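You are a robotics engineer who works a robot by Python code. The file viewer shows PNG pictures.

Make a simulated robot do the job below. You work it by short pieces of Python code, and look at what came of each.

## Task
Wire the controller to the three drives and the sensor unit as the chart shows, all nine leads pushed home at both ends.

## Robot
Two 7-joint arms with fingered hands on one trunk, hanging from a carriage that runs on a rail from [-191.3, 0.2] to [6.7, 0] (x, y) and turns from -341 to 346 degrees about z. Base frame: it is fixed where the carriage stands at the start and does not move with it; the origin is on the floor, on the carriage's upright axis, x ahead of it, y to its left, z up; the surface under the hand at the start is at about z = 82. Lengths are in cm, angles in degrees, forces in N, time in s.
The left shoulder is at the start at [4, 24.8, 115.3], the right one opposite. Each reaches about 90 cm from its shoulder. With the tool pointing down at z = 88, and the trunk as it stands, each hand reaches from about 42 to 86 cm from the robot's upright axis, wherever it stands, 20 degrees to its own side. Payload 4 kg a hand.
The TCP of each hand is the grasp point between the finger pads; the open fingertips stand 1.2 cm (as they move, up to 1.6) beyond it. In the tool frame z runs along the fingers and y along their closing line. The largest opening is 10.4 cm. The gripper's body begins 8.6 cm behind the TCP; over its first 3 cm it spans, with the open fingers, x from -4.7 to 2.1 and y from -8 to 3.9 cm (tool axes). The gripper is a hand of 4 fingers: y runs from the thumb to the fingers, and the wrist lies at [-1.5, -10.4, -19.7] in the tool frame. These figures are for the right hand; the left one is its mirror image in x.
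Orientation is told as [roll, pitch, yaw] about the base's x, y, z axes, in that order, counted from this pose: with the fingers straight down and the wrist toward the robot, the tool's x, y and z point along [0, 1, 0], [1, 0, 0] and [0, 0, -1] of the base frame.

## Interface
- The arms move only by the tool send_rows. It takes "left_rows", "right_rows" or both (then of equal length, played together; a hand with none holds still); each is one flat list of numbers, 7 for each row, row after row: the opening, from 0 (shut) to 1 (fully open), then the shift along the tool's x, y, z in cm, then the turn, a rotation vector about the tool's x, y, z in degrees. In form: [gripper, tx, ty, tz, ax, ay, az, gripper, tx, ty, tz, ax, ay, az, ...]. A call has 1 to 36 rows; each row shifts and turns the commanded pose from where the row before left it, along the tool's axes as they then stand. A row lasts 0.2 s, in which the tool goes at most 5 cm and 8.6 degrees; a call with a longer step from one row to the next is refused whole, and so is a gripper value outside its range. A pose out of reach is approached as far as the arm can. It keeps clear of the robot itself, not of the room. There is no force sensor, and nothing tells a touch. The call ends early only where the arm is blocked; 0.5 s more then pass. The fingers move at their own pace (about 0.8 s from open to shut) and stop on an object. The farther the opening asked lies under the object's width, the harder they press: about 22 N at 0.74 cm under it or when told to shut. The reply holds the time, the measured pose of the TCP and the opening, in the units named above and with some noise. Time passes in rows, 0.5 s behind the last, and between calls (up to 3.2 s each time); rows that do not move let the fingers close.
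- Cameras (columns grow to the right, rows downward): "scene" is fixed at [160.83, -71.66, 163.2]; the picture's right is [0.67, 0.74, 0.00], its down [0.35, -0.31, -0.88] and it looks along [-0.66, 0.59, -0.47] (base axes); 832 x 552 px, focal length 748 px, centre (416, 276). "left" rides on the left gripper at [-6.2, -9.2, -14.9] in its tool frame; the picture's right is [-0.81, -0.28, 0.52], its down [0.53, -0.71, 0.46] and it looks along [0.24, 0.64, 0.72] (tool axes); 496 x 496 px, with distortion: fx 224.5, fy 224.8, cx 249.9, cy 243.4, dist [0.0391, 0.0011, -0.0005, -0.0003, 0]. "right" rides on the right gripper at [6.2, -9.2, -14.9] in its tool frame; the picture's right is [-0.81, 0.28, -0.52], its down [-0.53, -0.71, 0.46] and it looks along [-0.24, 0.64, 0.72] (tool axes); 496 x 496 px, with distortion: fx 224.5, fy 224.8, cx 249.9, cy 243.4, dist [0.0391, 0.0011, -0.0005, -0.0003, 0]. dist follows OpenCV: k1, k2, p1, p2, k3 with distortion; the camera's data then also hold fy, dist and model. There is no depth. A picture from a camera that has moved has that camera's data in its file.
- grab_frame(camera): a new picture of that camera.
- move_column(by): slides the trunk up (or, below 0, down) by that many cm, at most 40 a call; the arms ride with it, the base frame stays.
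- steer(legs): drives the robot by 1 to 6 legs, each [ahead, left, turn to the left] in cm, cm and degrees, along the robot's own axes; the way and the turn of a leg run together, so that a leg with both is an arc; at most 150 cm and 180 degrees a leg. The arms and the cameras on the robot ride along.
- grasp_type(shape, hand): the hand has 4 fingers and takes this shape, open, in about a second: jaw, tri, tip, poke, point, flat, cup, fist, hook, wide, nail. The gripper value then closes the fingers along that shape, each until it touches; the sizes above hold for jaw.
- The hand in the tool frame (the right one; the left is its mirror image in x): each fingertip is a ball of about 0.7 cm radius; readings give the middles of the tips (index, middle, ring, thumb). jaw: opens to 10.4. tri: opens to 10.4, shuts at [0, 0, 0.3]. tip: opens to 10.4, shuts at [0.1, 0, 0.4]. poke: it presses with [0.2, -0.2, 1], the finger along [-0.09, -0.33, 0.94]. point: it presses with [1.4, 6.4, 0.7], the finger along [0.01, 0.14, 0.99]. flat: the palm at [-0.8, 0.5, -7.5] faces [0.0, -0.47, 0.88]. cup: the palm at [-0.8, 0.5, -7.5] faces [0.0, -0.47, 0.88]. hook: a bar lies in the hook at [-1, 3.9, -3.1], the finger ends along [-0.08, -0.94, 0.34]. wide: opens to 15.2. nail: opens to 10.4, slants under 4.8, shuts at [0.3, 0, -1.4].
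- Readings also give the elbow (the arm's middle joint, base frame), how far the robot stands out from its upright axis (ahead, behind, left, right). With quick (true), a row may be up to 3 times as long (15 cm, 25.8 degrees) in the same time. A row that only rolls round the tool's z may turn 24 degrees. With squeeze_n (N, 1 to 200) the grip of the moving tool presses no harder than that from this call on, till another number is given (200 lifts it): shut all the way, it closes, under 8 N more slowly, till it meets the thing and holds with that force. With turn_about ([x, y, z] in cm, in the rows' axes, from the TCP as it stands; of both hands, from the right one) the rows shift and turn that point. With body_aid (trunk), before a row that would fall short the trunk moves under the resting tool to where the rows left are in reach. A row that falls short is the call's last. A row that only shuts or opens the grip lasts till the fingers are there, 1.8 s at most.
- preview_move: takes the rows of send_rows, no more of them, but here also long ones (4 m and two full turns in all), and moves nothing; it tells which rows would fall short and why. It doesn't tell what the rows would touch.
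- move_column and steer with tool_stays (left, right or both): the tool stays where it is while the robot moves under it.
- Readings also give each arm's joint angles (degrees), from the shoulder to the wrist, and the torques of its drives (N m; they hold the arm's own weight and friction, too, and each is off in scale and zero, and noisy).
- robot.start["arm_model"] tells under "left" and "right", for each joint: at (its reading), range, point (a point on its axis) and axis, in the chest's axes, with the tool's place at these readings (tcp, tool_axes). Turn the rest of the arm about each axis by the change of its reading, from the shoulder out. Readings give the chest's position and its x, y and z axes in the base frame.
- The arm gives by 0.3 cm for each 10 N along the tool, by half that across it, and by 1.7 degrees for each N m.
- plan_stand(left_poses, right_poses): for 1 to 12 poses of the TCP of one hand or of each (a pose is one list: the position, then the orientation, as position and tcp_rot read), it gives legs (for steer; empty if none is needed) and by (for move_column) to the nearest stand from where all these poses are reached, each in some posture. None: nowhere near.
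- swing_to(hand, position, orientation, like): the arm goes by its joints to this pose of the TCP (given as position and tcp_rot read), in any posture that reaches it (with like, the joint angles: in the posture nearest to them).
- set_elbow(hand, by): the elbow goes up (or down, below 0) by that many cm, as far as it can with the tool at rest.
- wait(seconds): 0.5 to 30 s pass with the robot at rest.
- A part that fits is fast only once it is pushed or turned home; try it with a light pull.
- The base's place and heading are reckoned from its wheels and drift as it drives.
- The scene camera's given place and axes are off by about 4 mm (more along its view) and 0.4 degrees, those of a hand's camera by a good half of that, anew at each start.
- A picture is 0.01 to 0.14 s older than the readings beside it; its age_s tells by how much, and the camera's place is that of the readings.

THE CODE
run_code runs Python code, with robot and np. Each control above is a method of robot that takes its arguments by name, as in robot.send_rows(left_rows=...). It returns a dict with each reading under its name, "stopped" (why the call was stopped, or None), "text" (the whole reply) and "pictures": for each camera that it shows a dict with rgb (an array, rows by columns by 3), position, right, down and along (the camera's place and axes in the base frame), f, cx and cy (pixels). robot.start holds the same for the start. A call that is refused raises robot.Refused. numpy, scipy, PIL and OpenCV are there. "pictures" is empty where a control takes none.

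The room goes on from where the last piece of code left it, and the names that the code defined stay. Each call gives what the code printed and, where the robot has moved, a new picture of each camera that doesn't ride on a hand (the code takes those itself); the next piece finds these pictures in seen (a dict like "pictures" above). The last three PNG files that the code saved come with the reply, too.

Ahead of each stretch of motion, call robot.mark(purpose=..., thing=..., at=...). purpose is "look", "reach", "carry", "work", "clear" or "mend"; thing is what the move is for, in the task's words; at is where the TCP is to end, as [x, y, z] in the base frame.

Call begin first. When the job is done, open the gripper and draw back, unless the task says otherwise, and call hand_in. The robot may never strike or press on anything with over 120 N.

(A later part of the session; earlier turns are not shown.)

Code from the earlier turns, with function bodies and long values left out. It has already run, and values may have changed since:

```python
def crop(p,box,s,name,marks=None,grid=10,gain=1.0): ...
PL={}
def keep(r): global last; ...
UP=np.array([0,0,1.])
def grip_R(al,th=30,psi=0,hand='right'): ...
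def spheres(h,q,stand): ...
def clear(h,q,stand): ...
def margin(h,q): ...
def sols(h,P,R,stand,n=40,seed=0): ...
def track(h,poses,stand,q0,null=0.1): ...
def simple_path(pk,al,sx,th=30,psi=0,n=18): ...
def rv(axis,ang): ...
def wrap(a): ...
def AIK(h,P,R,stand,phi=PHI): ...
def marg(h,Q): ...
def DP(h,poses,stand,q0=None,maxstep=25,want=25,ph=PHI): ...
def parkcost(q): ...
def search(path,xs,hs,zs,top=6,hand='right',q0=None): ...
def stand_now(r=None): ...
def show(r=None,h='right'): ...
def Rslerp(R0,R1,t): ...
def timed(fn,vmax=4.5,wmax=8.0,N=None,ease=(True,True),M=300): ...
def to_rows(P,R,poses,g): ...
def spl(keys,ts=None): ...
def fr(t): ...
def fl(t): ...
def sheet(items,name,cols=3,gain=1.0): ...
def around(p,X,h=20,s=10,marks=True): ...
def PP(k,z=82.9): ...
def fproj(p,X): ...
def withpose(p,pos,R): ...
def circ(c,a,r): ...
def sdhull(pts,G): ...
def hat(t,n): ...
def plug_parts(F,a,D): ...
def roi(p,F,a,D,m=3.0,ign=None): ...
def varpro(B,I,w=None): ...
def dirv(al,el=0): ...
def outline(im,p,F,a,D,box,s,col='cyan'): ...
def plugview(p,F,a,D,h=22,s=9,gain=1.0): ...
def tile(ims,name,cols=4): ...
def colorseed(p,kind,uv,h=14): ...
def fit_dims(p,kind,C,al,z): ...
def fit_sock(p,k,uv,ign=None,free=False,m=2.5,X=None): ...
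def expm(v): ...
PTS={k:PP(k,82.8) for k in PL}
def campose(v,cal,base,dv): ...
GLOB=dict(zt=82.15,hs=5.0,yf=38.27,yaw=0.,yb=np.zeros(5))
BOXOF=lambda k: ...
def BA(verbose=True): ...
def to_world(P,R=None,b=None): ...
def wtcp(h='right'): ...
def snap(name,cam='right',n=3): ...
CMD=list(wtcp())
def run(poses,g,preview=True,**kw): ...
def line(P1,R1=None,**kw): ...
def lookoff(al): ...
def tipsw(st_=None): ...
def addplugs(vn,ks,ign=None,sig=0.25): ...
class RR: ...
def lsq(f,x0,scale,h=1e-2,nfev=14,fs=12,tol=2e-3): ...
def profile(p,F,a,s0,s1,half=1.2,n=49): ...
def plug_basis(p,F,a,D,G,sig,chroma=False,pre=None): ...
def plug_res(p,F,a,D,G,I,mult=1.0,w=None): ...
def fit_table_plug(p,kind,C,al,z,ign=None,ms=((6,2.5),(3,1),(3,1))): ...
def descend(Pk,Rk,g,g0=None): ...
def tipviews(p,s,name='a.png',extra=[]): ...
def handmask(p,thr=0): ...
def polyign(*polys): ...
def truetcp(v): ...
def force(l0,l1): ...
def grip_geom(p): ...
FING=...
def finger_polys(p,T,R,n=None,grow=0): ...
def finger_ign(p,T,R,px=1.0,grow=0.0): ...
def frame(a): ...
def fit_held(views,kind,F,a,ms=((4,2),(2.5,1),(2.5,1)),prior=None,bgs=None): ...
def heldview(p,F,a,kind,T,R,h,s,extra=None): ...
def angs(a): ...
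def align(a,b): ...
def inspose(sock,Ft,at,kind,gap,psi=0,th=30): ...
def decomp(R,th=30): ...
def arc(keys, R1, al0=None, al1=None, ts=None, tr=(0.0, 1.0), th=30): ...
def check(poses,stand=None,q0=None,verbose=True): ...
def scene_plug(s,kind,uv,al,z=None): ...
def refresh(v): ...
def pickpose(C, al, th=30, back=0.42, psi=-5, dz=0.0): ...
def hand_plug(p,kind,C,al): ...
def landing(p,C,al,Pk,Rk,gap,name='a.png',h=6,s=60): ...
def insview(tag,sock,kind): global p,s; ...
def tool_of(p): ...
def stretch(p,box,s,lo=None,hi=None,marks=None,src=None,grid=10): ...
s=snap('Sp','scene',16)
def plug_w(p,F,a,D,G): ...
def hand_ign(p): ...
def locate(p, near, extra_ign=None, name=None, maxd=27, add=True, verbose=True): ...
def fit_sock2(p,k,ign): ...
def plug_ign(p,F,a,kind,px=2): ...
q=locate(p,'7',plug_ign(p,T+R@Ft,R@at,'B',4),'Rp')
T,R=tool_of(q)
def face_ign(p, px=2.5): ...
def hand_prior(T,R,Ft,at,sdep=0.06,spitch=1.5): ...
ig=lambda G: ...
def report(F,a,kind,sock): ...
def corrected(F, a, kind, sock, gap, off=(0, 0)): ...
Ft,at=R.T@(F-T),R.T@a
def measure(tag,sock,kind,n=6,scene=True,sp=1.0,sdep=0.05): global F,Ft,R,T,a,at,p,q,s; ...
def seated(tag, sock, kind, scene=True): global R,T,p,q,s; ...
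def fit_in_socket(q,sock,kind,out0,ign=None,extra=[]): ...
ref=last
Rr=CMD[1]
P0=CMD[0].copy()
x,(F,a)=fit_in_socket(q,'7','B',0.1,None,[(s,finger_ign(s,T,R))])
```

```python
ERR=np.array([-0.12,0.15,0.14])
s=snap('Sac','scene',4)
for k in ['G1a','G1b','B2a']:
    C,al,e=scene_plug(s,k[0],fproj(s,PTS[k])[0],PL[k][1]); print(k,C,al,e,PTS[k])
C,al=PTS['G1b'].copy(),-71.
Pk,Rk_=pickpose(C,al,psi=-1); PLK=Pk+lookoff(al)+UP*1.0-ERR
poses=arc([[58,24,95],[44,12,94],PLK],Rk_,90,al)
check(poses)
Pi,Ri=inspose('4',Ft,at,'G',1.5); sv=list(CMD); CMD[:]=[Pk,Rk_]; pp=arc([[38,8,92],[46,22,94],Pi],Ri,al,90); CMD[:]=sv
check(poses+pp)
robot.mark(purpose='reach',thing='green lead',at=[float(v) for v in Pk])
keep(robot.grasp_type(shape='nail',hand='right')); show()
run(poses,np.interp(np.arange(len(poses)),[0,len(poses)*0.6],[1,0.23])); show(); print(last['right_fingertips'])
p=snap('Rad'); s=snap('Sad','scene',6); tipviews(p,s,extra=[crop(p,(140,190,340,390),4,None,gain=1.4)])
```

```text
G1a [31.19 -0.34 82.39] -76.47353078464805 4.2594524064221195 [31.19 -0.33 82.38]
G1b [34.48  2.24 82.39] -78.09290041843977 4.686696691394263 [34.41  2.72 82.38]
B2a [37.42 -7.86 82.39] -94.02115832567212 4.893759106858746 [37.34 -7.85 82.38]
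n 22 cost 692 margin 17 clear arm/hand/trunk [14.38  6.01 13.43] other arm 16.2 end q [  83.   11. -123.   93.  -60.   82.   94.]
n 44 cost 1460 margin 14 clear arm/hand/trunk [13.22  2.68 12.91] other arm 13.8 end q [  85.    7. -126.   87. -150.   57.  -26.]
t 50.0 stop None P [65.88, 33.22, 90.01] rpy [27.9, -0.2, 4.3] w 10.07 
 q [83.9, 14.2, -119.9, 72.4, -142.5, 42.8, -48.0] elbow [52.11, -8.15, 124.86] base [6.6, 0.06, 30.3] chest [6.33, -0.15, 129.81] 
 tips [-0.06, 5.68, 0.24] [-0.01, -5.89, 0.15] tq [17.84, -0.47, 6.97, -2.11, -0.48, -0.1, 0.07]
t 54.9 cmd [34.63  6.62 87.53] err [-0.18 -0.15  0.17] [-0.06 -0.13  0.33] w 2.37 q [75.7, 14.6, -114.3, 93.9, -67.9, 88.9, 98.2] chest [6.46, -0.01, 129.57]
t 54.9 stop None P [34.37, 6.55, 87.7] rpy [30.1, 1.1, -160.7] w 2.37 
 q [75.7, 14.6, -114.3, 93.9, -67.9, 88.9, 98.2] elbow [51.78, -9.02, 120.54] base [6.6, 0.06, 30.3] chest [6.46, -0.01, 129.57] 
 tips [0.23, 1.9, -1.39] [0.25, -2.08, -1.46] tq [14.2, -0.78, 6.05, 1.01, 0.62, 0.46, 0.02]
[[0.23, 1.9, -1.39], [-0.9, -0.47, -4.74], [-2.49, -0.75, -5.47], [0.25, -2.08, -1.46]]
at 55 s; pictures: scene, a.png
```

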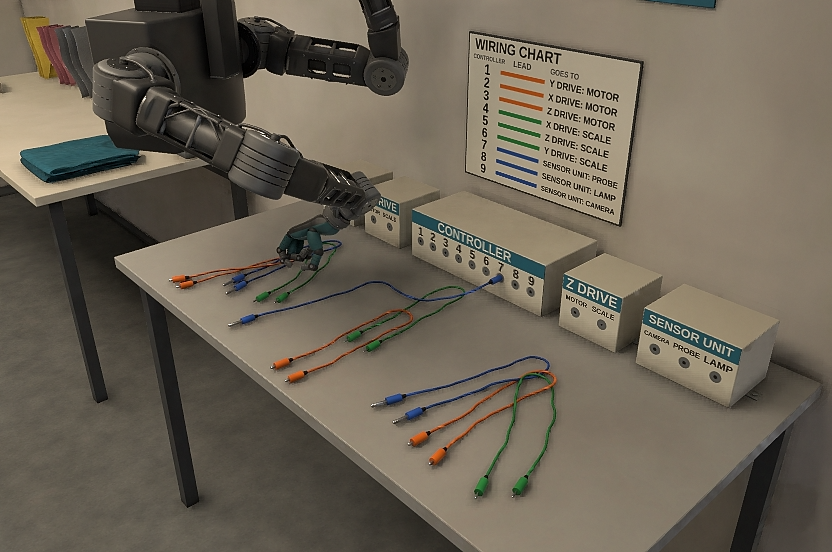

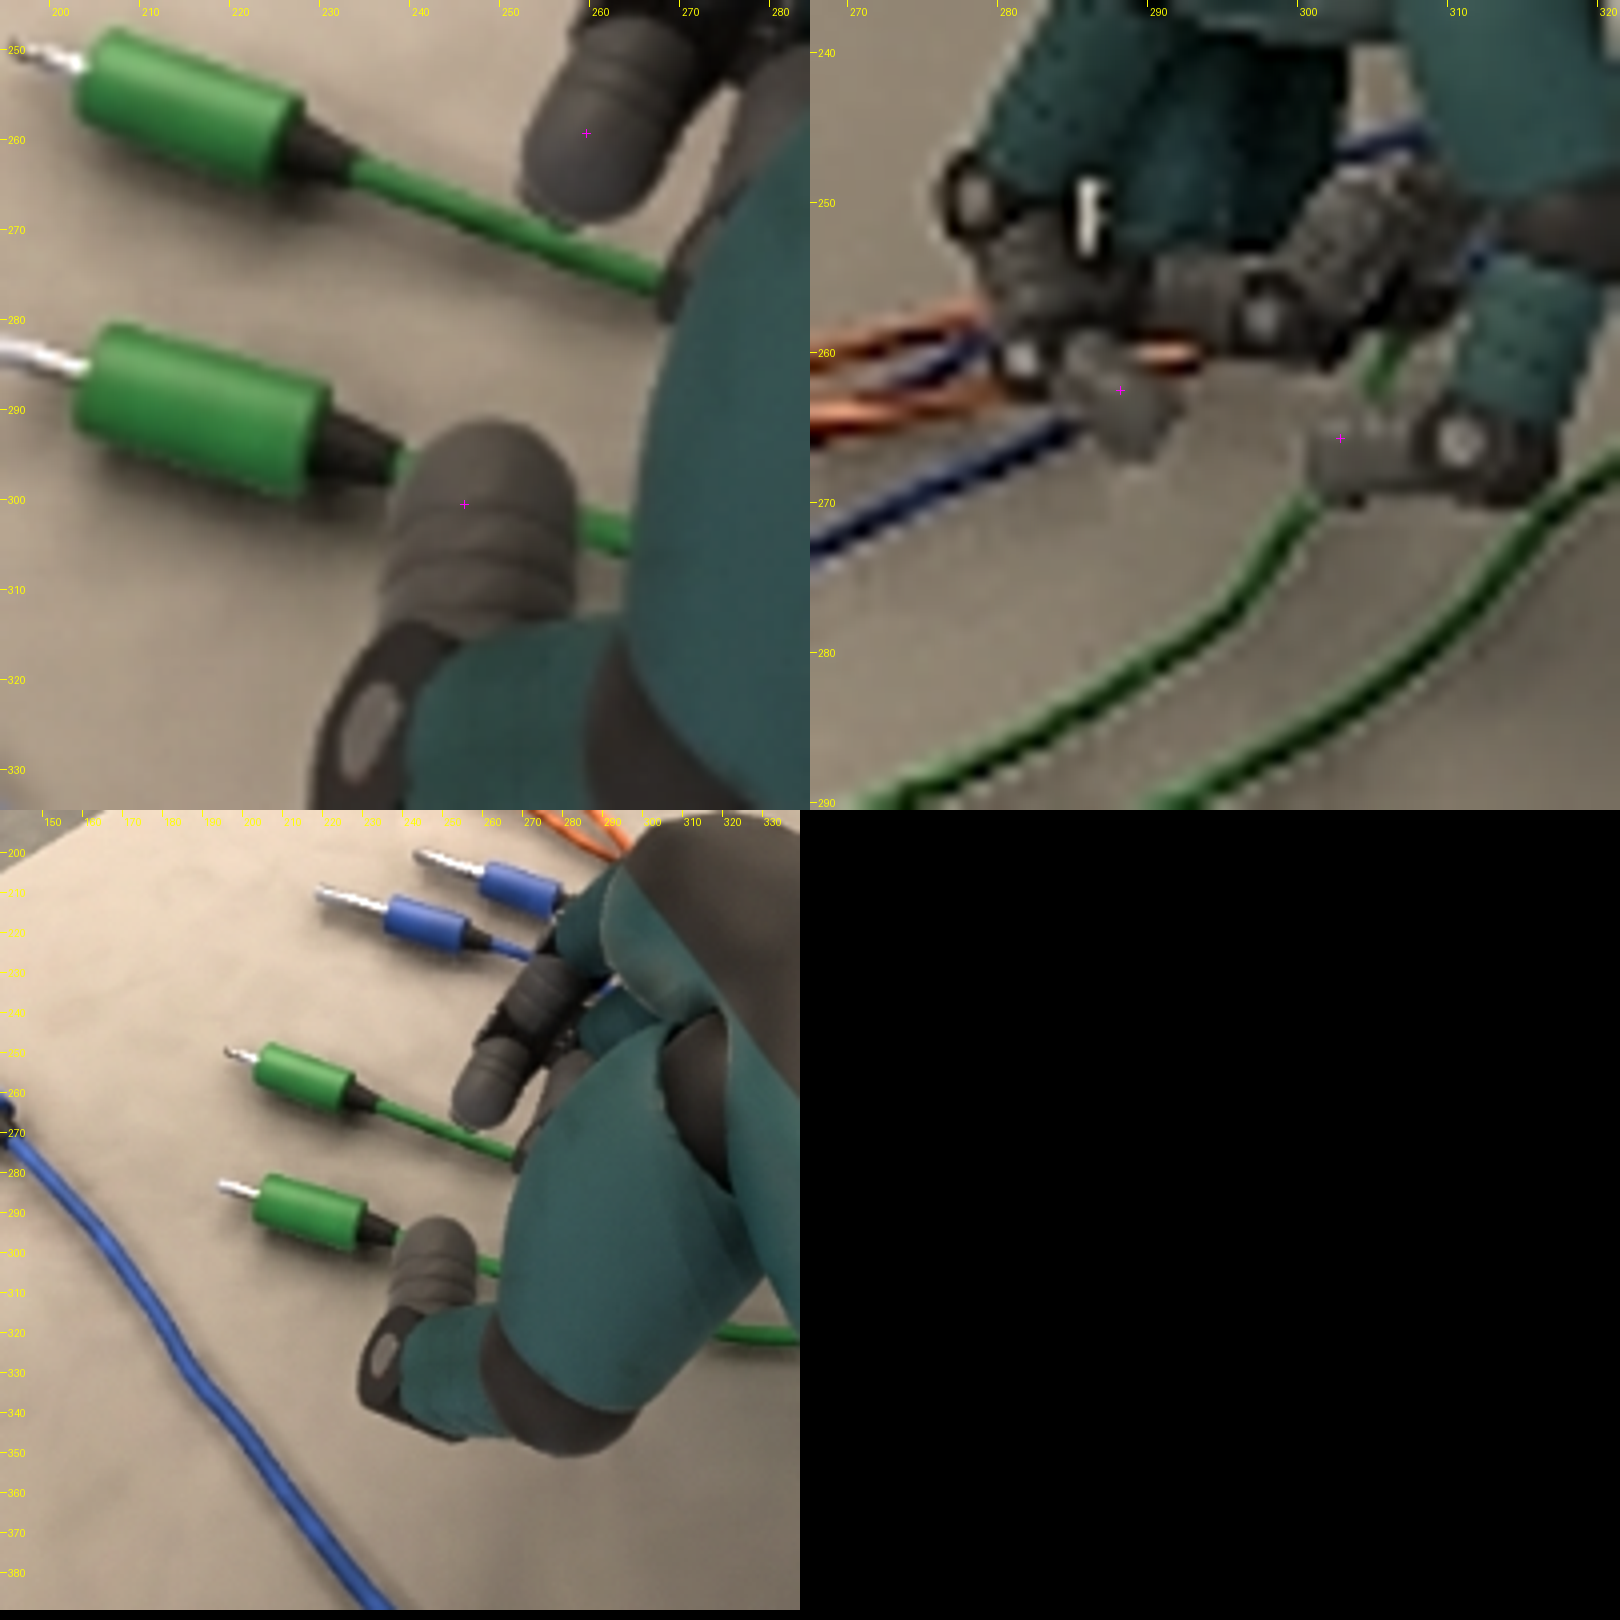

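```python
import inspect, time
print(FING if 'FING' in globals() else None)
from PIL import Image
Image.fromarray(np.clip(s['rgb'],0,255).astype(np.uint8)).resize((1664,1104)).save('a.png')
Image.fromarray(np.clip(p['rgb'],0,255).astype(np.uint8)).resize((992,992)).save('b.png')
```

```text
[((0.15, 1.2, 0.6, 0.78), (0.4, 1.9, -1.2, 0.9)), ((0.4, 1.9, -1.2, 0.9), (0.6, 3.2, -3.3, 0.95)), ((0.6, 3.2, -3.3, 0.95), (1.1, 3.3, -8, 1.2)), ((0.1, -1.3, 0.7, 0.9), (0.15, -2.0, -1.3, 1.05)), ((0.15, -2.0, -1.3, 1.05), (0, -3.3, -4.5, 1.3)), ((0, -3.3, -4.5, 1.5), (0, -3, -8, 2.0)), ((-1.05, 3.2, -3, 0.95), (-0.95, 0, -3, 0.9)), ((-2.9, 2.4, -3.2, 0.95), (-2.65, -0.7, -3.4, 0.9)), ((-1.05, 3.2, -3, 0.95), (-1.1, 3.5, -8, 1.2)), ((-2.9, 2.4, -3.2, 0.95), (-3.3, 3, -8, 1.3)), ((-1.2, 1, -8.5, 3.2), (-1.5, -5.6, -13.3, 4.3))]
at 55 s; pictures: a.png, b.png
```

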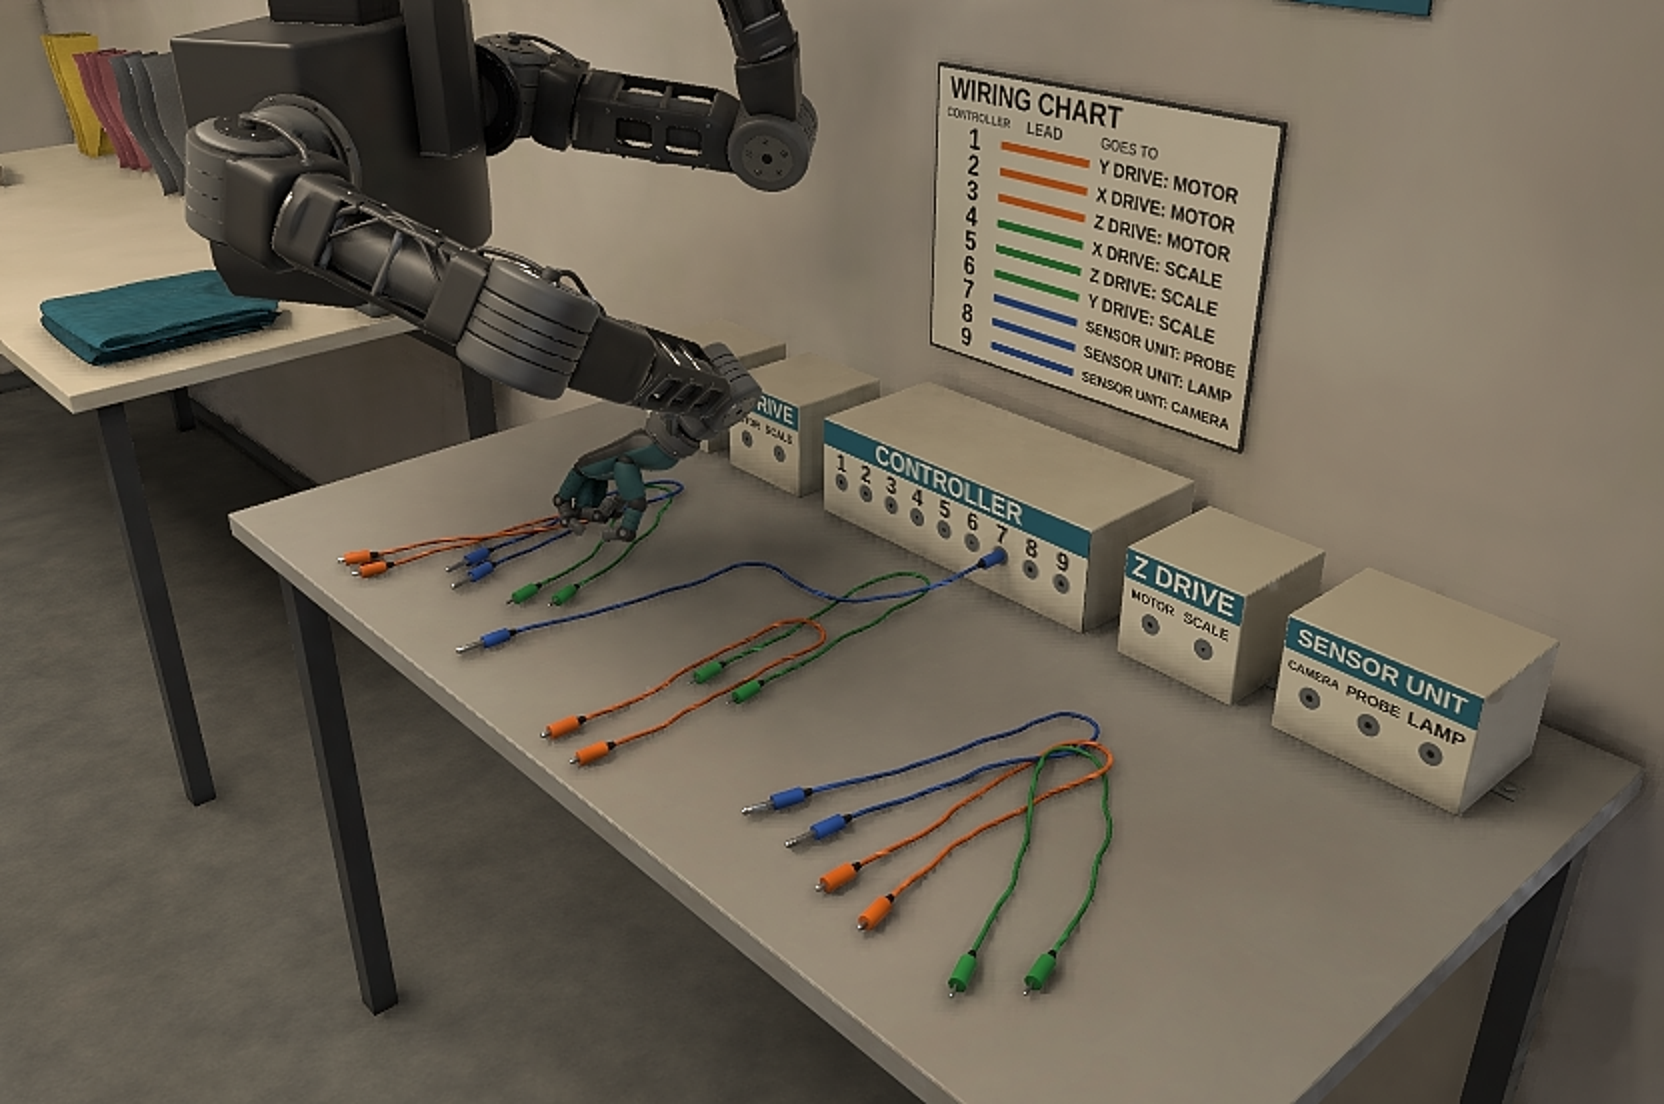

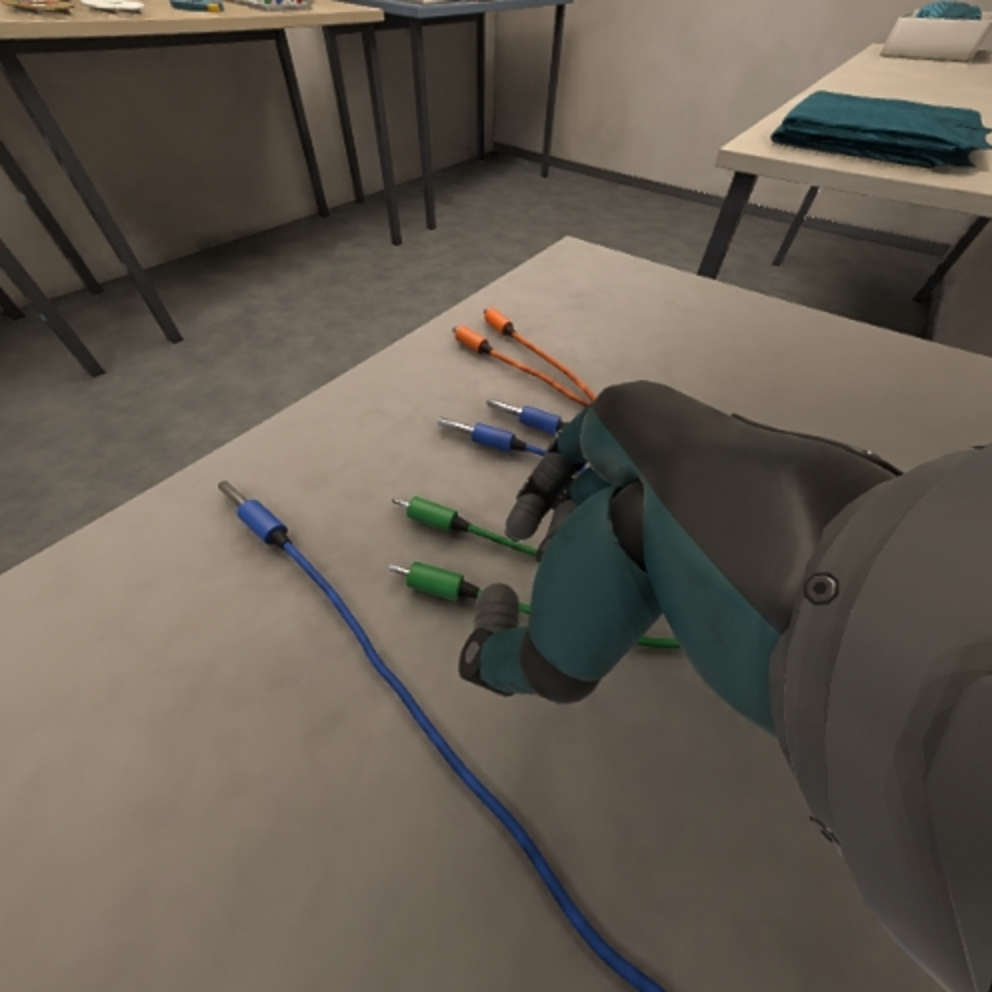

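```python
print(last['text'])
KIND='G'
C,al,e=hand_plug(p,'G',PTS['G1b'],-71); print(C,al,e,PTS['G1b'])
NT=np.array([0.24,-0.09,-1.42])
def nailpose(C,al,th=12,back=0.5,psi=0,h=0.95):
    R=grip_R(al,th,psi); return np.r_[C[:2],GLOB['zt']+h]-dirv(al)*back-R@NT,R
for th in (5,12,20):
    Pk,Rk=nailpose(C,al,th)
    po=descend(Pk,Rk,0.23)
    keys=[Pk,Pk+UP*4]
    path=po+[(Pk+UP*4,Rk)]+[(np.array([Pk[0]+(53-Pk[0])*t,Pk[1]+(35-Pk[1])*t,86+3*np.sin(np.pi*t)]),grip_R(al+(90-al)*t,th,0)) for t in np.linspace(0,1,20)]
    print(th,Pk); check(path)
```

```text
time: 54.9
left_position: [38.39, 18.53, 164.04]
left_tcp_rot: [-58.1, -71.1, 11.9]
left_gripper_width: 10.38
left_shape: jaw
left_fingertips: [[-0.63, 5.85, 0.31], [1.14, 5.95, 0.42], [2.79, 5.96, -0.02], [0.0, -5.93, 0.2]]
left_joint angles: [74.6, 14.2, -15.1, 120.7, 61.6, -52.4, 41.7]
left_joint torques: [15.26, -0.27, 3.43, -1.07, -0.43, 0.77, 0.11]
left_elbow: [20.75, 45.68, 124.28]
right_position: [34.37, 6.55, 87.7]
right_tcp_rot: [30.1, 1.1, -160.7]
right_gripper_width: 2.37
right_shape: nail
right_fingertips: [[0.23, 1.9, -1.39], [-0.9, -0.47, -4.74], [-2.49, -0.75, -5.47], [0.25, -2.08, -1.46]]
right_joint angles: [75.7, 14.6, -114.3, 93.9, -67.9, 88.9, 98.2]
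right_joint torques: [14.2, -0.78, 6.05, 1.01, 0.62, 0.46, 0.02]
right_elbow: [51.78, -9.02, 120.54]
right joints allow a turn about the tool's z of: [70.0, -270.0]
trunk travel left (down, up): [-42.0, 34.3]
robot x, y, heading: [6.6, 0.06, 30.3]
stands out: [45.3, 9.4, 38.6, 37.5]
chest position: [6.46, -0.01, 129.57]
chest axes: [[0.8636, 0.5042, 0.0], [-0.5042, 0.8636, 0.0001], [0.0001, -0.0001, 1.0]]
[34.31  2.63 82.39] -71.89502895561434 3.798157095904796 [34.41  2.72 82.38]
5 [34.03  3.19 81.22]
n 25 cost 1034 margin 16 clear arm/hand/trunk [ 7.37  0.91 12.33] other arm 14.6 end q [  78.   -4. -116.   66. -130.   73.  -59.]
12 [34.09  3.02 81.22]
n 25 cost 819 margin 17 clear arm/hand/trunk [ 8.38  0.85 12.75] other arm 14.5 end q [  82.   -2. -121.   72. -132.   66.  -49.]
20 [34.15  2.83 81.24]
n 25 cost 742 margin 16 clear arm/hand/trunk [ 9.61  0.4  12.74] other arm 14.6 end q [  83.    1. -123.   78. -139.   62.  -38.]
at 55 s; pictures: none, as the robot has not moved
```

```python
C=np.r_[(C[:2]*0.6+PTS['G1b'][:2]*0.4),C[2]]
Pk,Rk=nailpose(C,al,15,back=0.5,h=1.0); Pk=Pk-ERR*[1,1,0]
robot.mark(purpose='reach',thing='green lead, plug for controller socket 4',at=[float(v) for v in Pk])
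ref=dict(last)
r=run(descend(Pk,Rk,0.23),0.23)
print(force(ref,last)[0], last['right_fingertips'])
p=snap('Rae',n=3); s=snap('Sae','scene',4)
tipviews(p,s,'a.png')
```

```text
t 56.1 cmd [34.27  2.84 81.27] err [-0.08  0.23  0.19] [-0.16  0.16  0.32] w 2.39 q [69.8, 26.3, -116.3, 100.0, -76.8, 74.7, 86.1] chest [6.43, 0.07, 130.43]
[1.89 1.27 5.95] [[0.34, 1.9, -1.41], [-0.9, -0.47, -4.74], [-2.49, -0.75, -5.47], [0.25, -2.08, -1.46]]
at 56 s; pictures: scene, a.png
```

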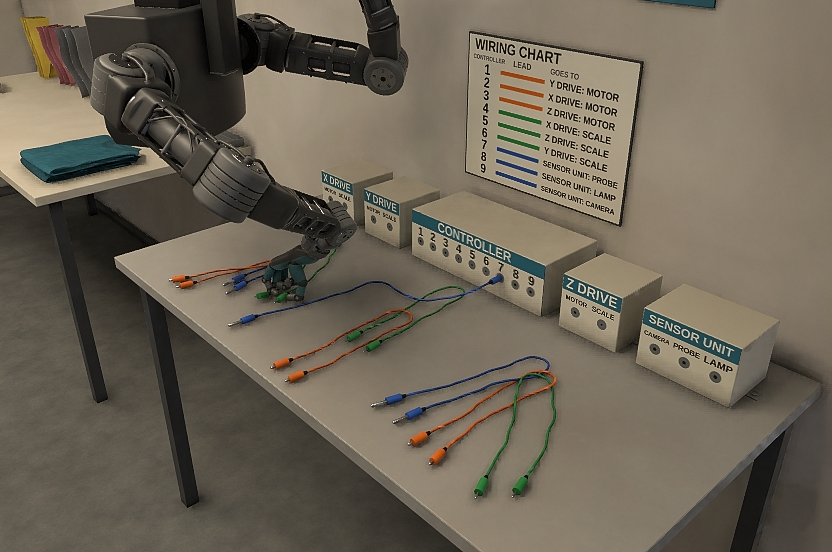

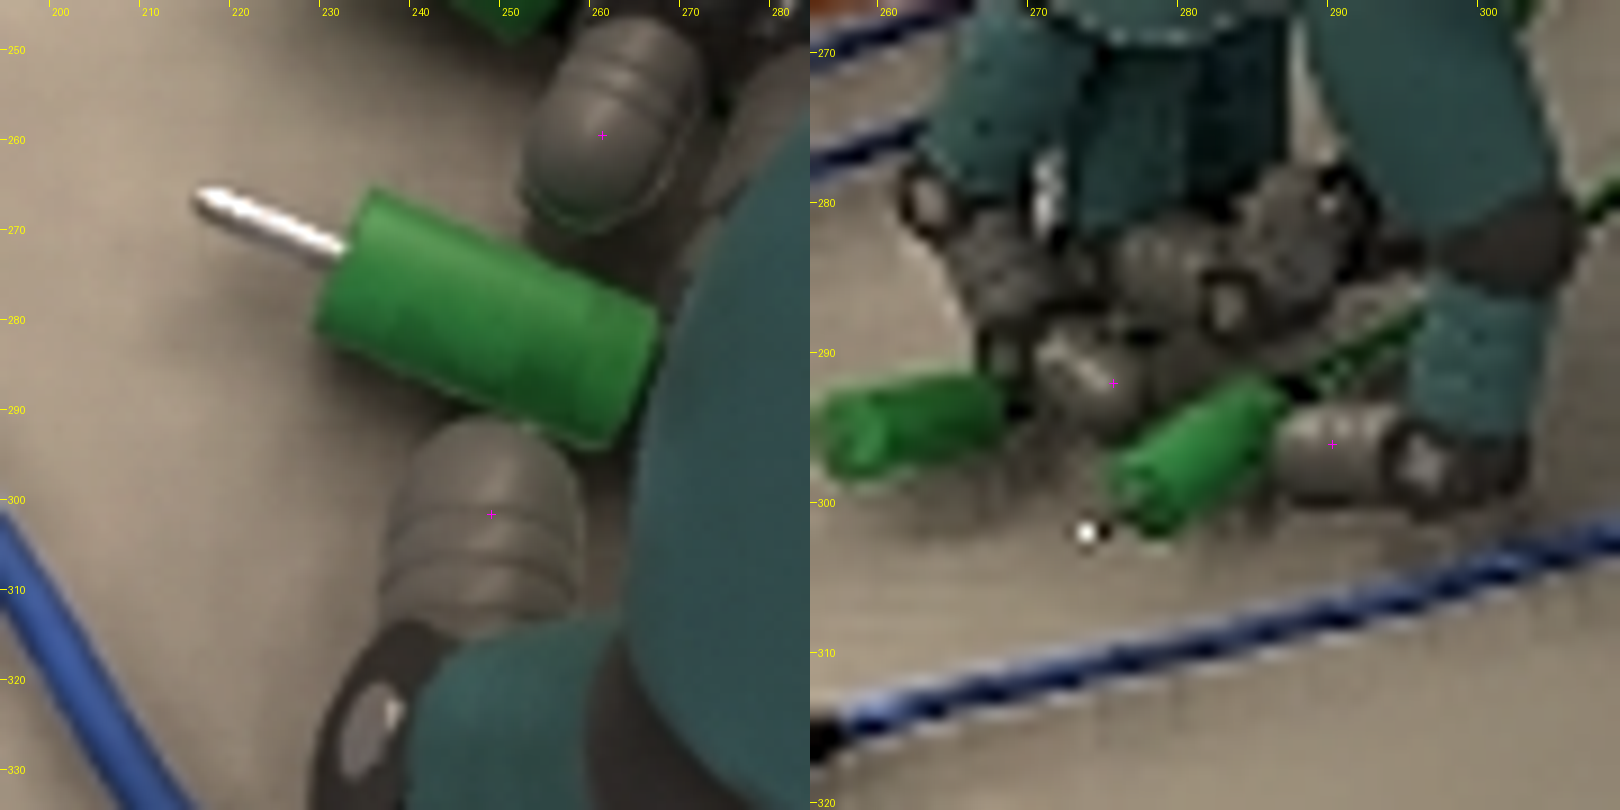

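```python
l0=dict(last)
r=keep(robot.send_rows(right_rows=[0,0,0,0,0,0,0],squeeze_n=6))
print(r['time'],r['right_gripper_width'],r['right_fingertips'],force(ref,last)[0],wtcp()[0]-CMD[0])
p=snap('Raf',n=3); s=snap('Saf','scene',4)
tipviews(p,s,'a.png')
```

```text
57.6 0.89 [[0.29, 1.03, -1.44], [-0.94, -0.35, -5.3], [-2.53, -0.79, -6.02], [0.39, -1.44, -1.49]] [2.08 0.15 1.48] [-0.09  0.01  0.19]
at 58 s; pictures: scene, a.png
```

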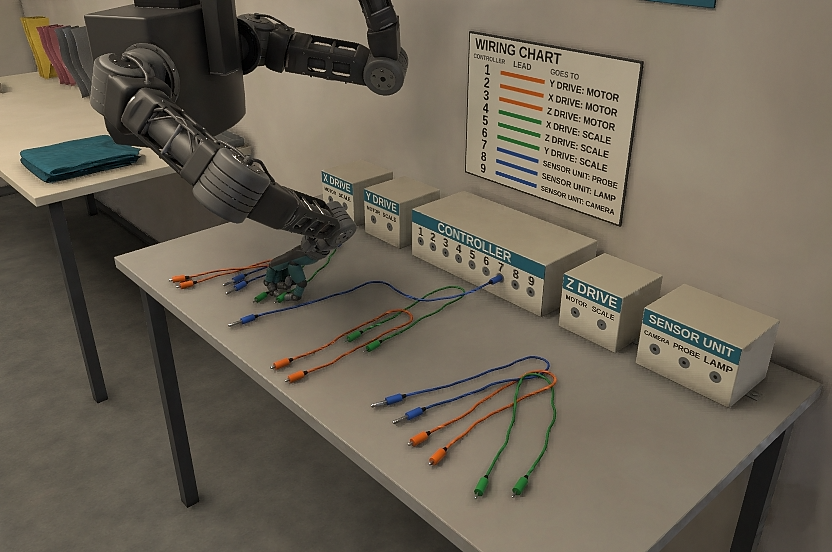

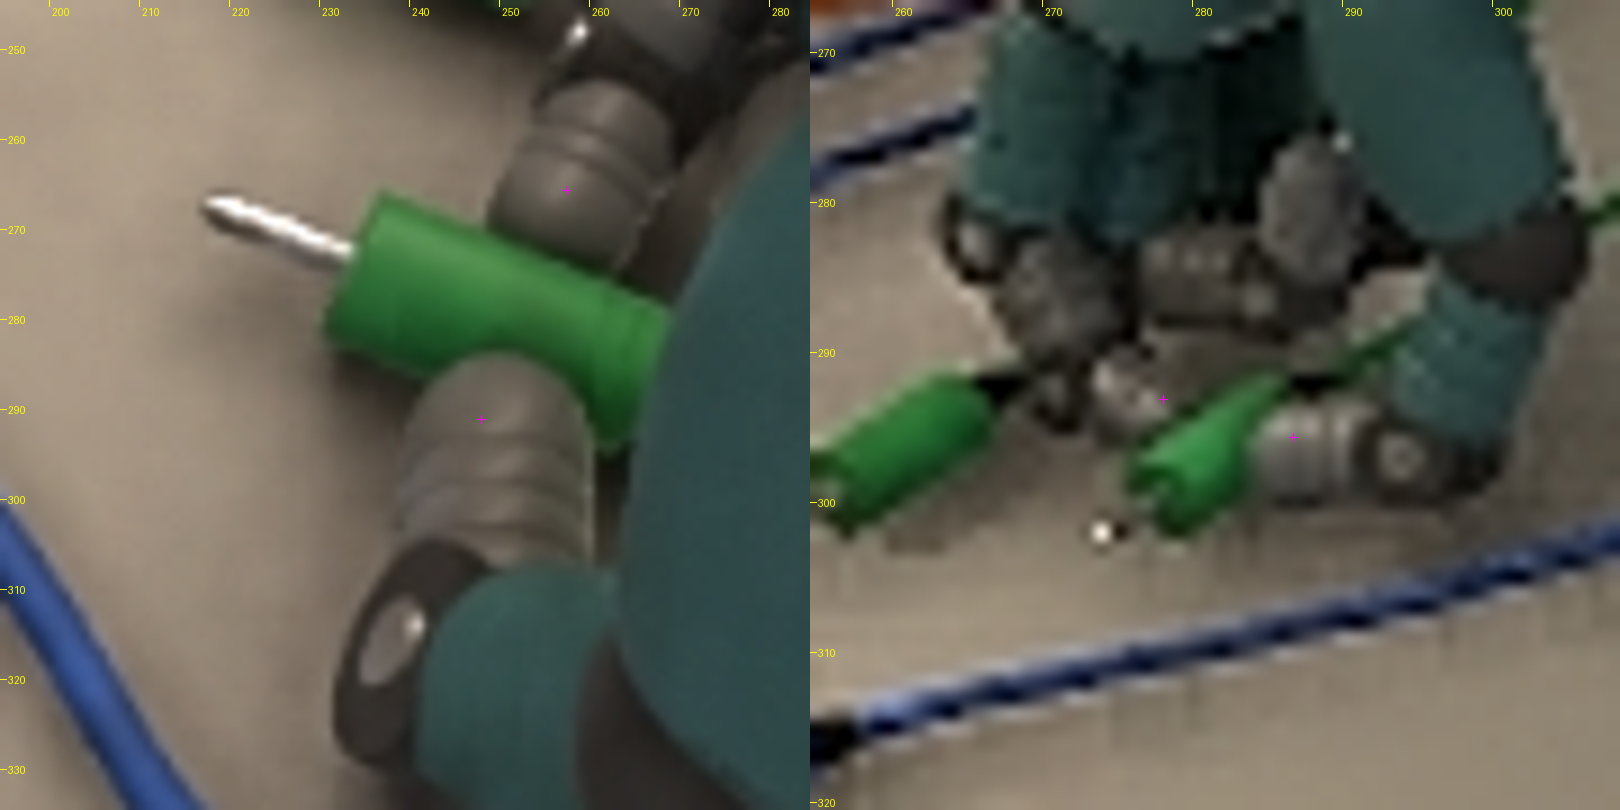

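```python
tile([crop(p,(190,200,310,320),7,None,gain=1.4),crop(s,(245,265,315,315),14,None,gain=1.5)],'a.png',2)
Cn,aln,e=fit_table_plug(p,'G',PTS['G1a'],-85,GLOB['zt']+0.685,hand_ign(p)); print(Cn,aln,e)
Cs,als,e=fit_table_plug(s,'G',Cn,aln,GLOB['zt']+0.685,None); print(Cs,als,e)
print(tipsw())
```

```text
[31.06 -0.49 82.39] -71.2161094664137 4.182378335171376
[31.16 -0.69 82.39] -72.28814683288626 3.8685322883782542
[[33.17  2.61 82.93]
 [35.54  3.31 83.  ]]
at 58 s; pictures: a.png
```

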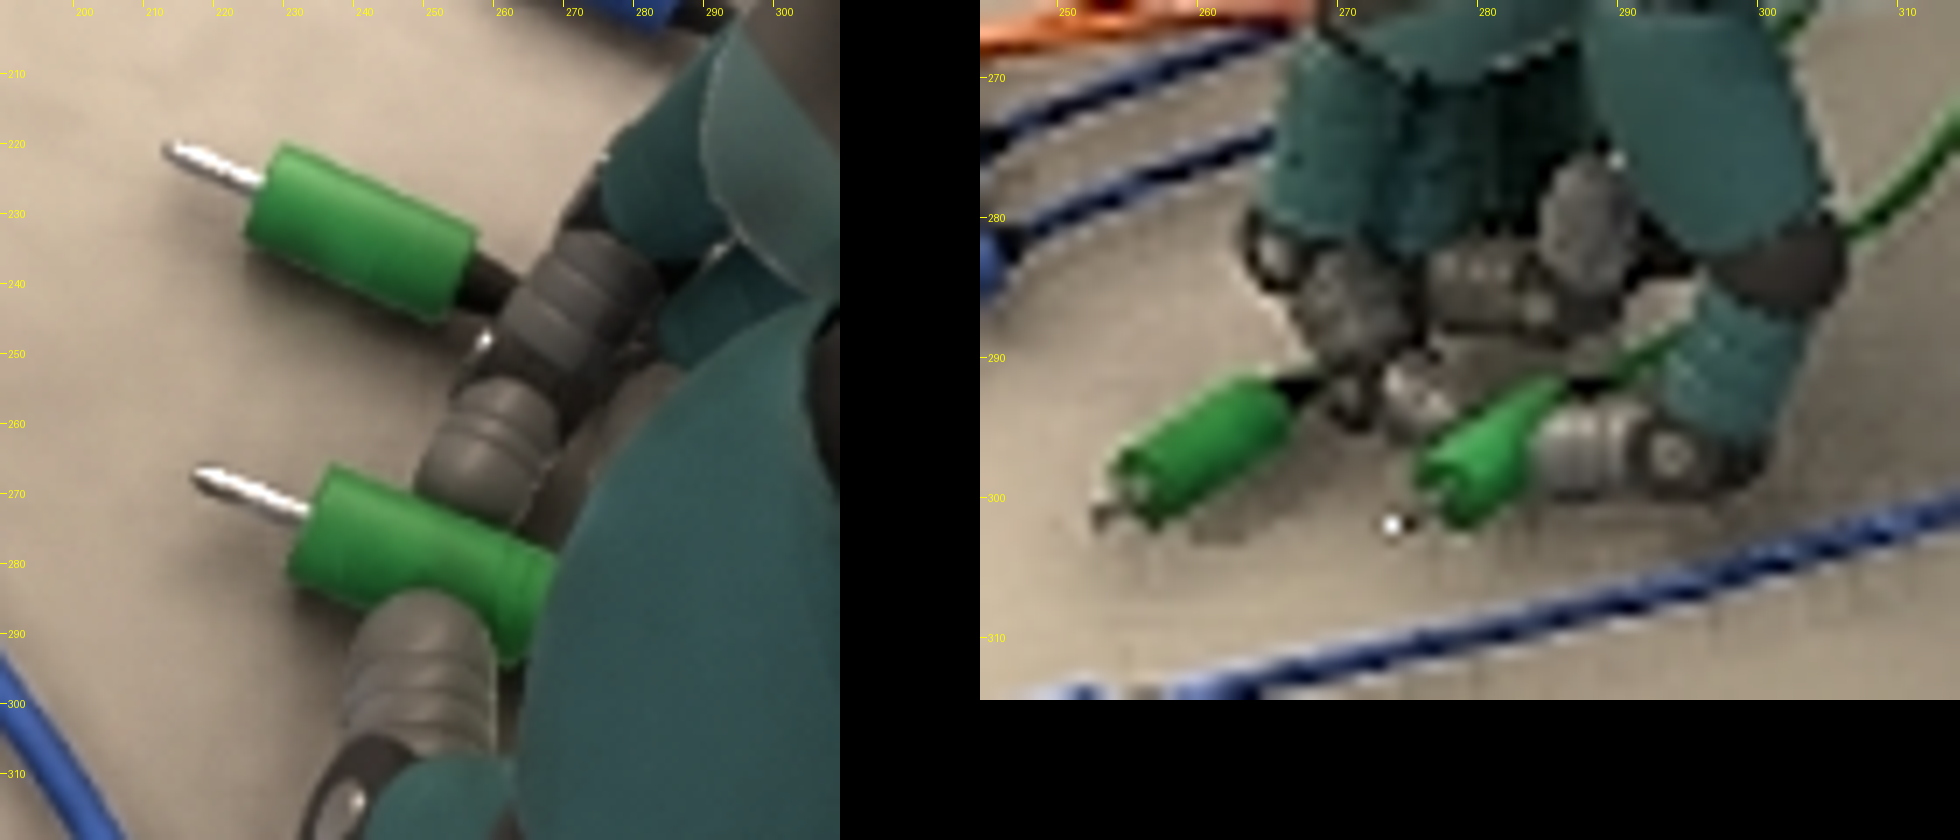

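```python
P1=CMD[0]-UP*0.6
r=run([(CMD[0].copy(),CMD[1]),(CMD[0]-UP*0.2,CMD[1]),(P1,CMD[1])],0.16)
print(force(ref,last)[0], last['right_fingertips'],tipsw())
p0=snap('Rag',n=3); s0=snap('Sag','scene',4)
r=keep(robot.send_rows(right_rows=[0,0,0,0,0,0,0],squeeze_n=8))
print(r['time'],r['right_gripper_width'],r['right_fingertips'],force(ref,last)[0],wtcp()[0]-CMD[0],tipsw())
p=snap('Rah',n=3); s=snap('Sah','scene',4)
tile([crop(p0,(200,220,300,320),7,None,gain=1.4),crop(s0,(245,265,315,315),14,None,gain=1.5),crop(p,(200,220,300,320),7,None,gain=1.4),crop(s,(245,265,315,315),14,None,gain=1.5)],'a.png',2)
```

```text
t 59.1 cmd [34.27  2.84 80.67] err [0.08 0.08 0.61] [-0.16  0.16  0.52] w 1.86 q [69.5, 26.1, -116.4, 99.5, -77.1, 74.6, 85.9] chest [6.44, 0.03, 130.44]
[ 1.88 -1.6  15.51] [[0.3, 1.62, -1.44], [-0.85, -0.33, -4.86], [-2.45, -0.63, -5.67], [0.29, -1.62, -1.65]] [[32.79  2.48 82.75]
 [35.84  3.58 82.94]]
60.1 1.43 [[0.41, 1.24, -1.56], [-0.81, -0.38, -5.45], [-2.47, -0.64, -6.21], [0.4, -1.22, -1.64]] [ 1.77  1.03 11.31] [0.02 0.12 0.4 ] [[33.11  2.57 82.69]
 [35.44  3.38 82.76]]
at 60 s; pictures: scene, a.png
```

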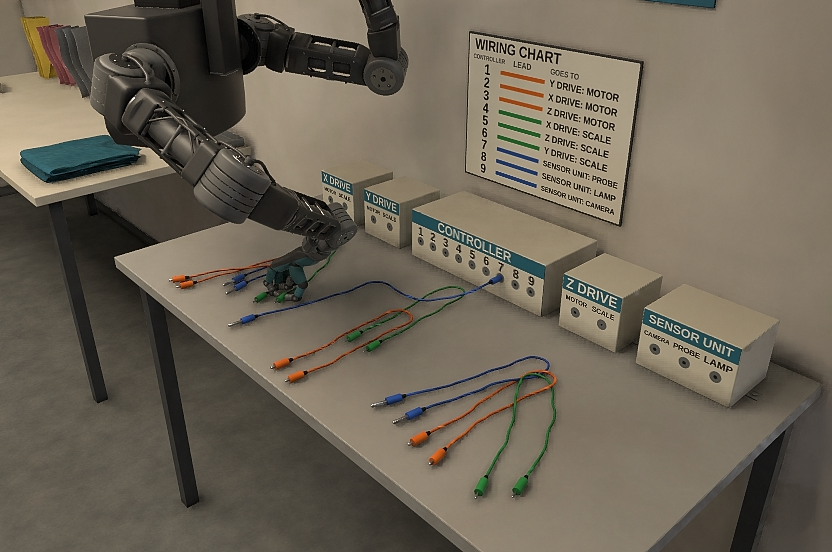

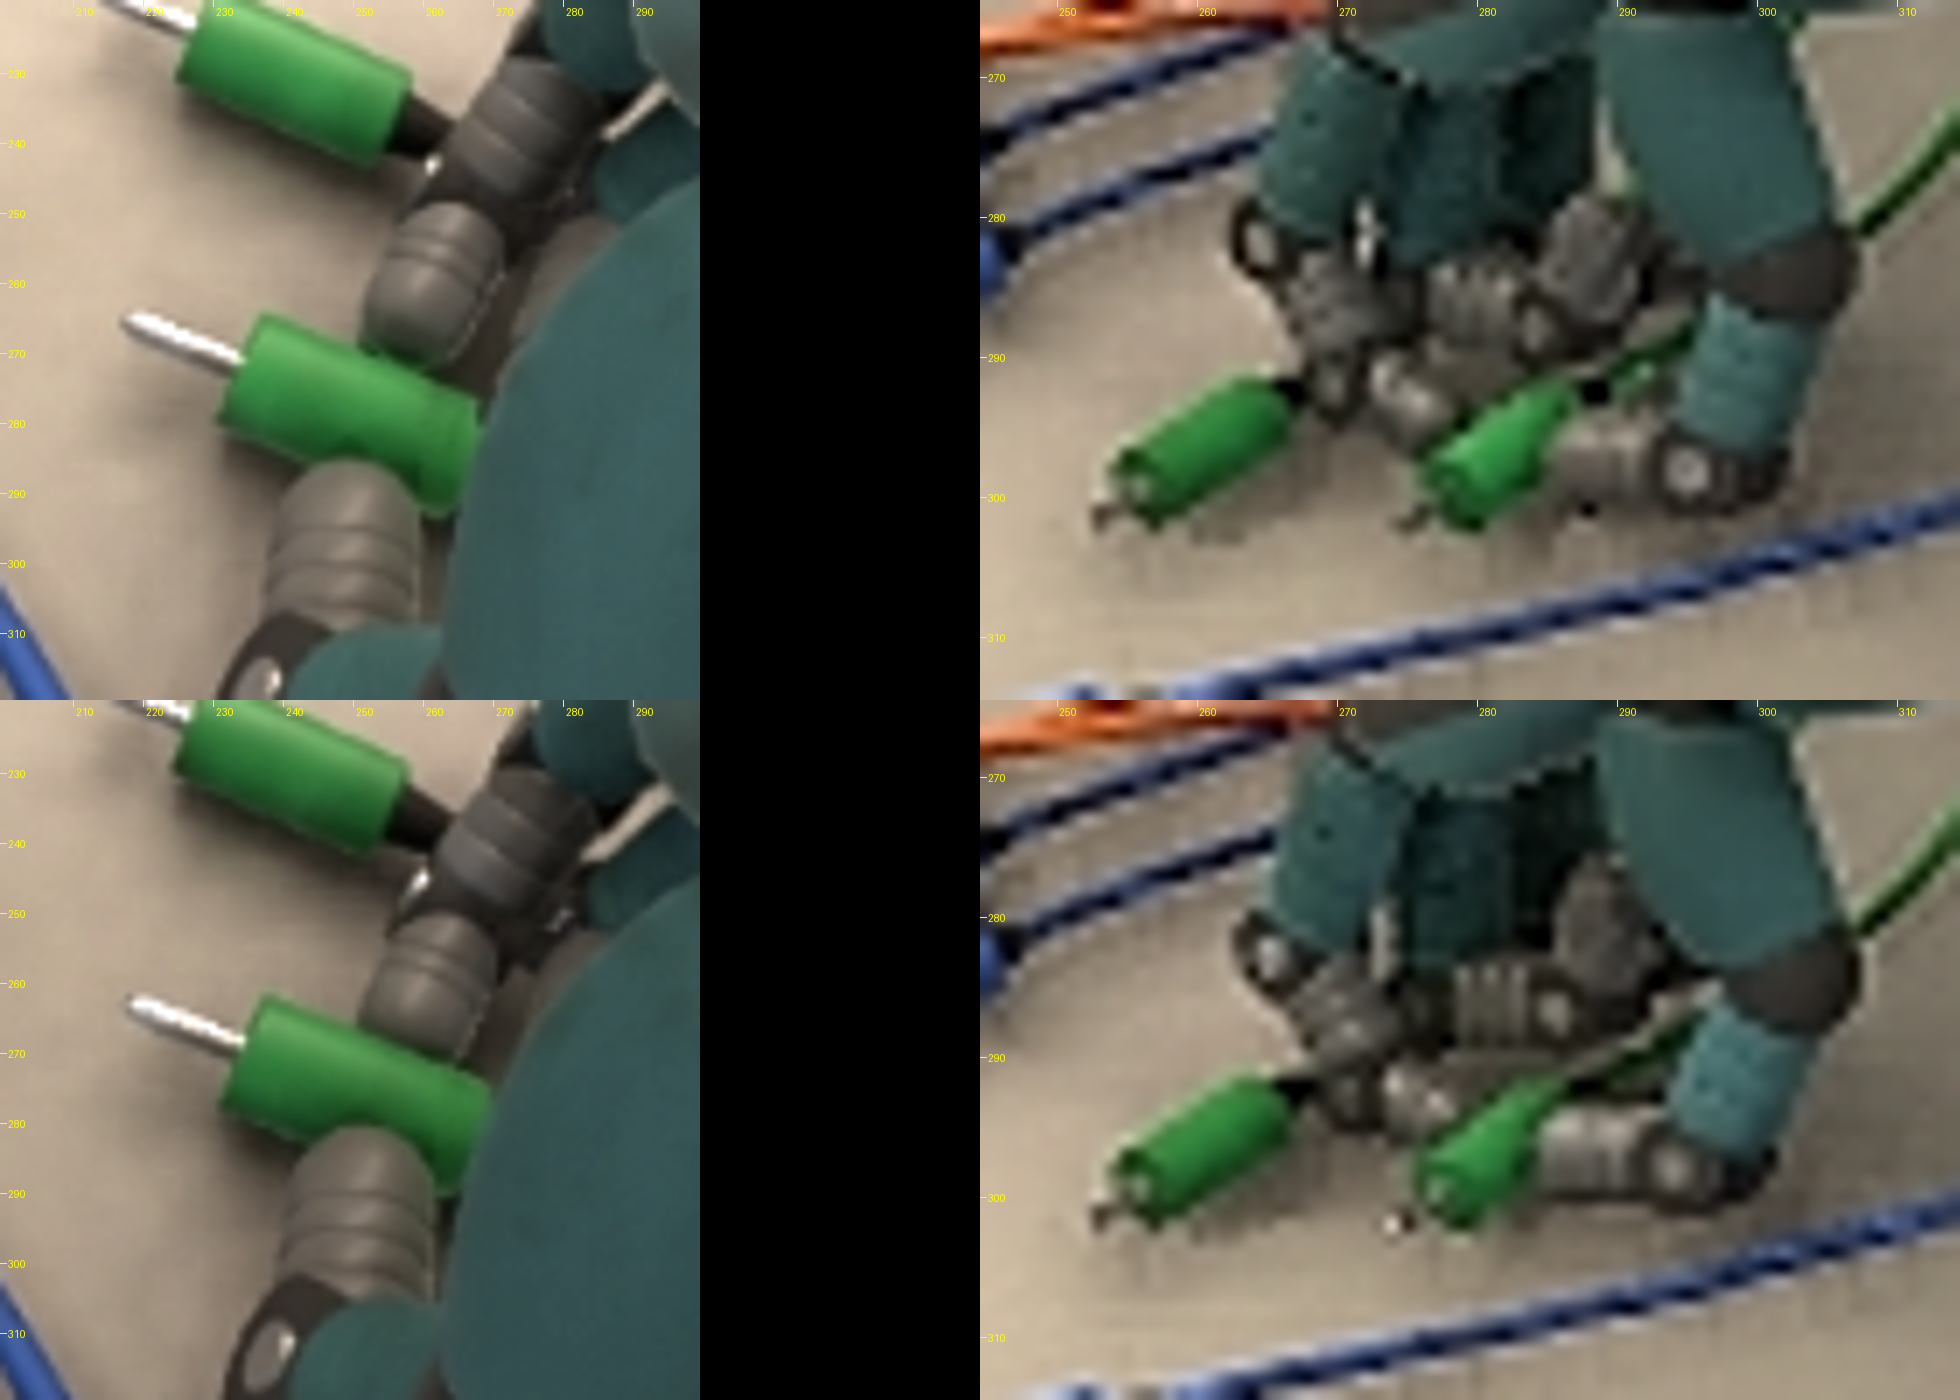

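```python
robot.mark(purpose='carry',thing='green lead, plug to controller socket 4',at=[53.0,35.5,85.3])
P0,R0_=CMD[0].copy(),CMD[1]
r=run([(P0+UP*d,R0_) for d in (0.4,1.2,2.2,3.6,4.6)],0,squeeze_n=12)
print(last['right_fingertips'])
p=snap('Rai',n=4); s=snap('Sai','scene',6)
FING_TIP=list(FING)
T,R=tool_of(p)
tile([crop(p,(200,220,300,320),7,None,gain=1.4),crop(s,(245,245,315,300),14,None,gain=1.5)],'a.png',2)
```

```text
t 61.7 cmd [34.27  2.84 85.27] err [-0.07  0.04  0.02] [-0.13  0.06  0.42] w 1.07 q [73.3, 28.6, -114.7, 105.7, -75.3, 76.8, 89.2] chest [6.41, 0.05, 130.42]
[[0.29, 1.23, -1.43], [-0.72, -0.16, -5.73], [-2.43, -0.39, -6.52], [0.35, -1.22, -1.6]]
at 62 s; pictures: scene, a.png
```

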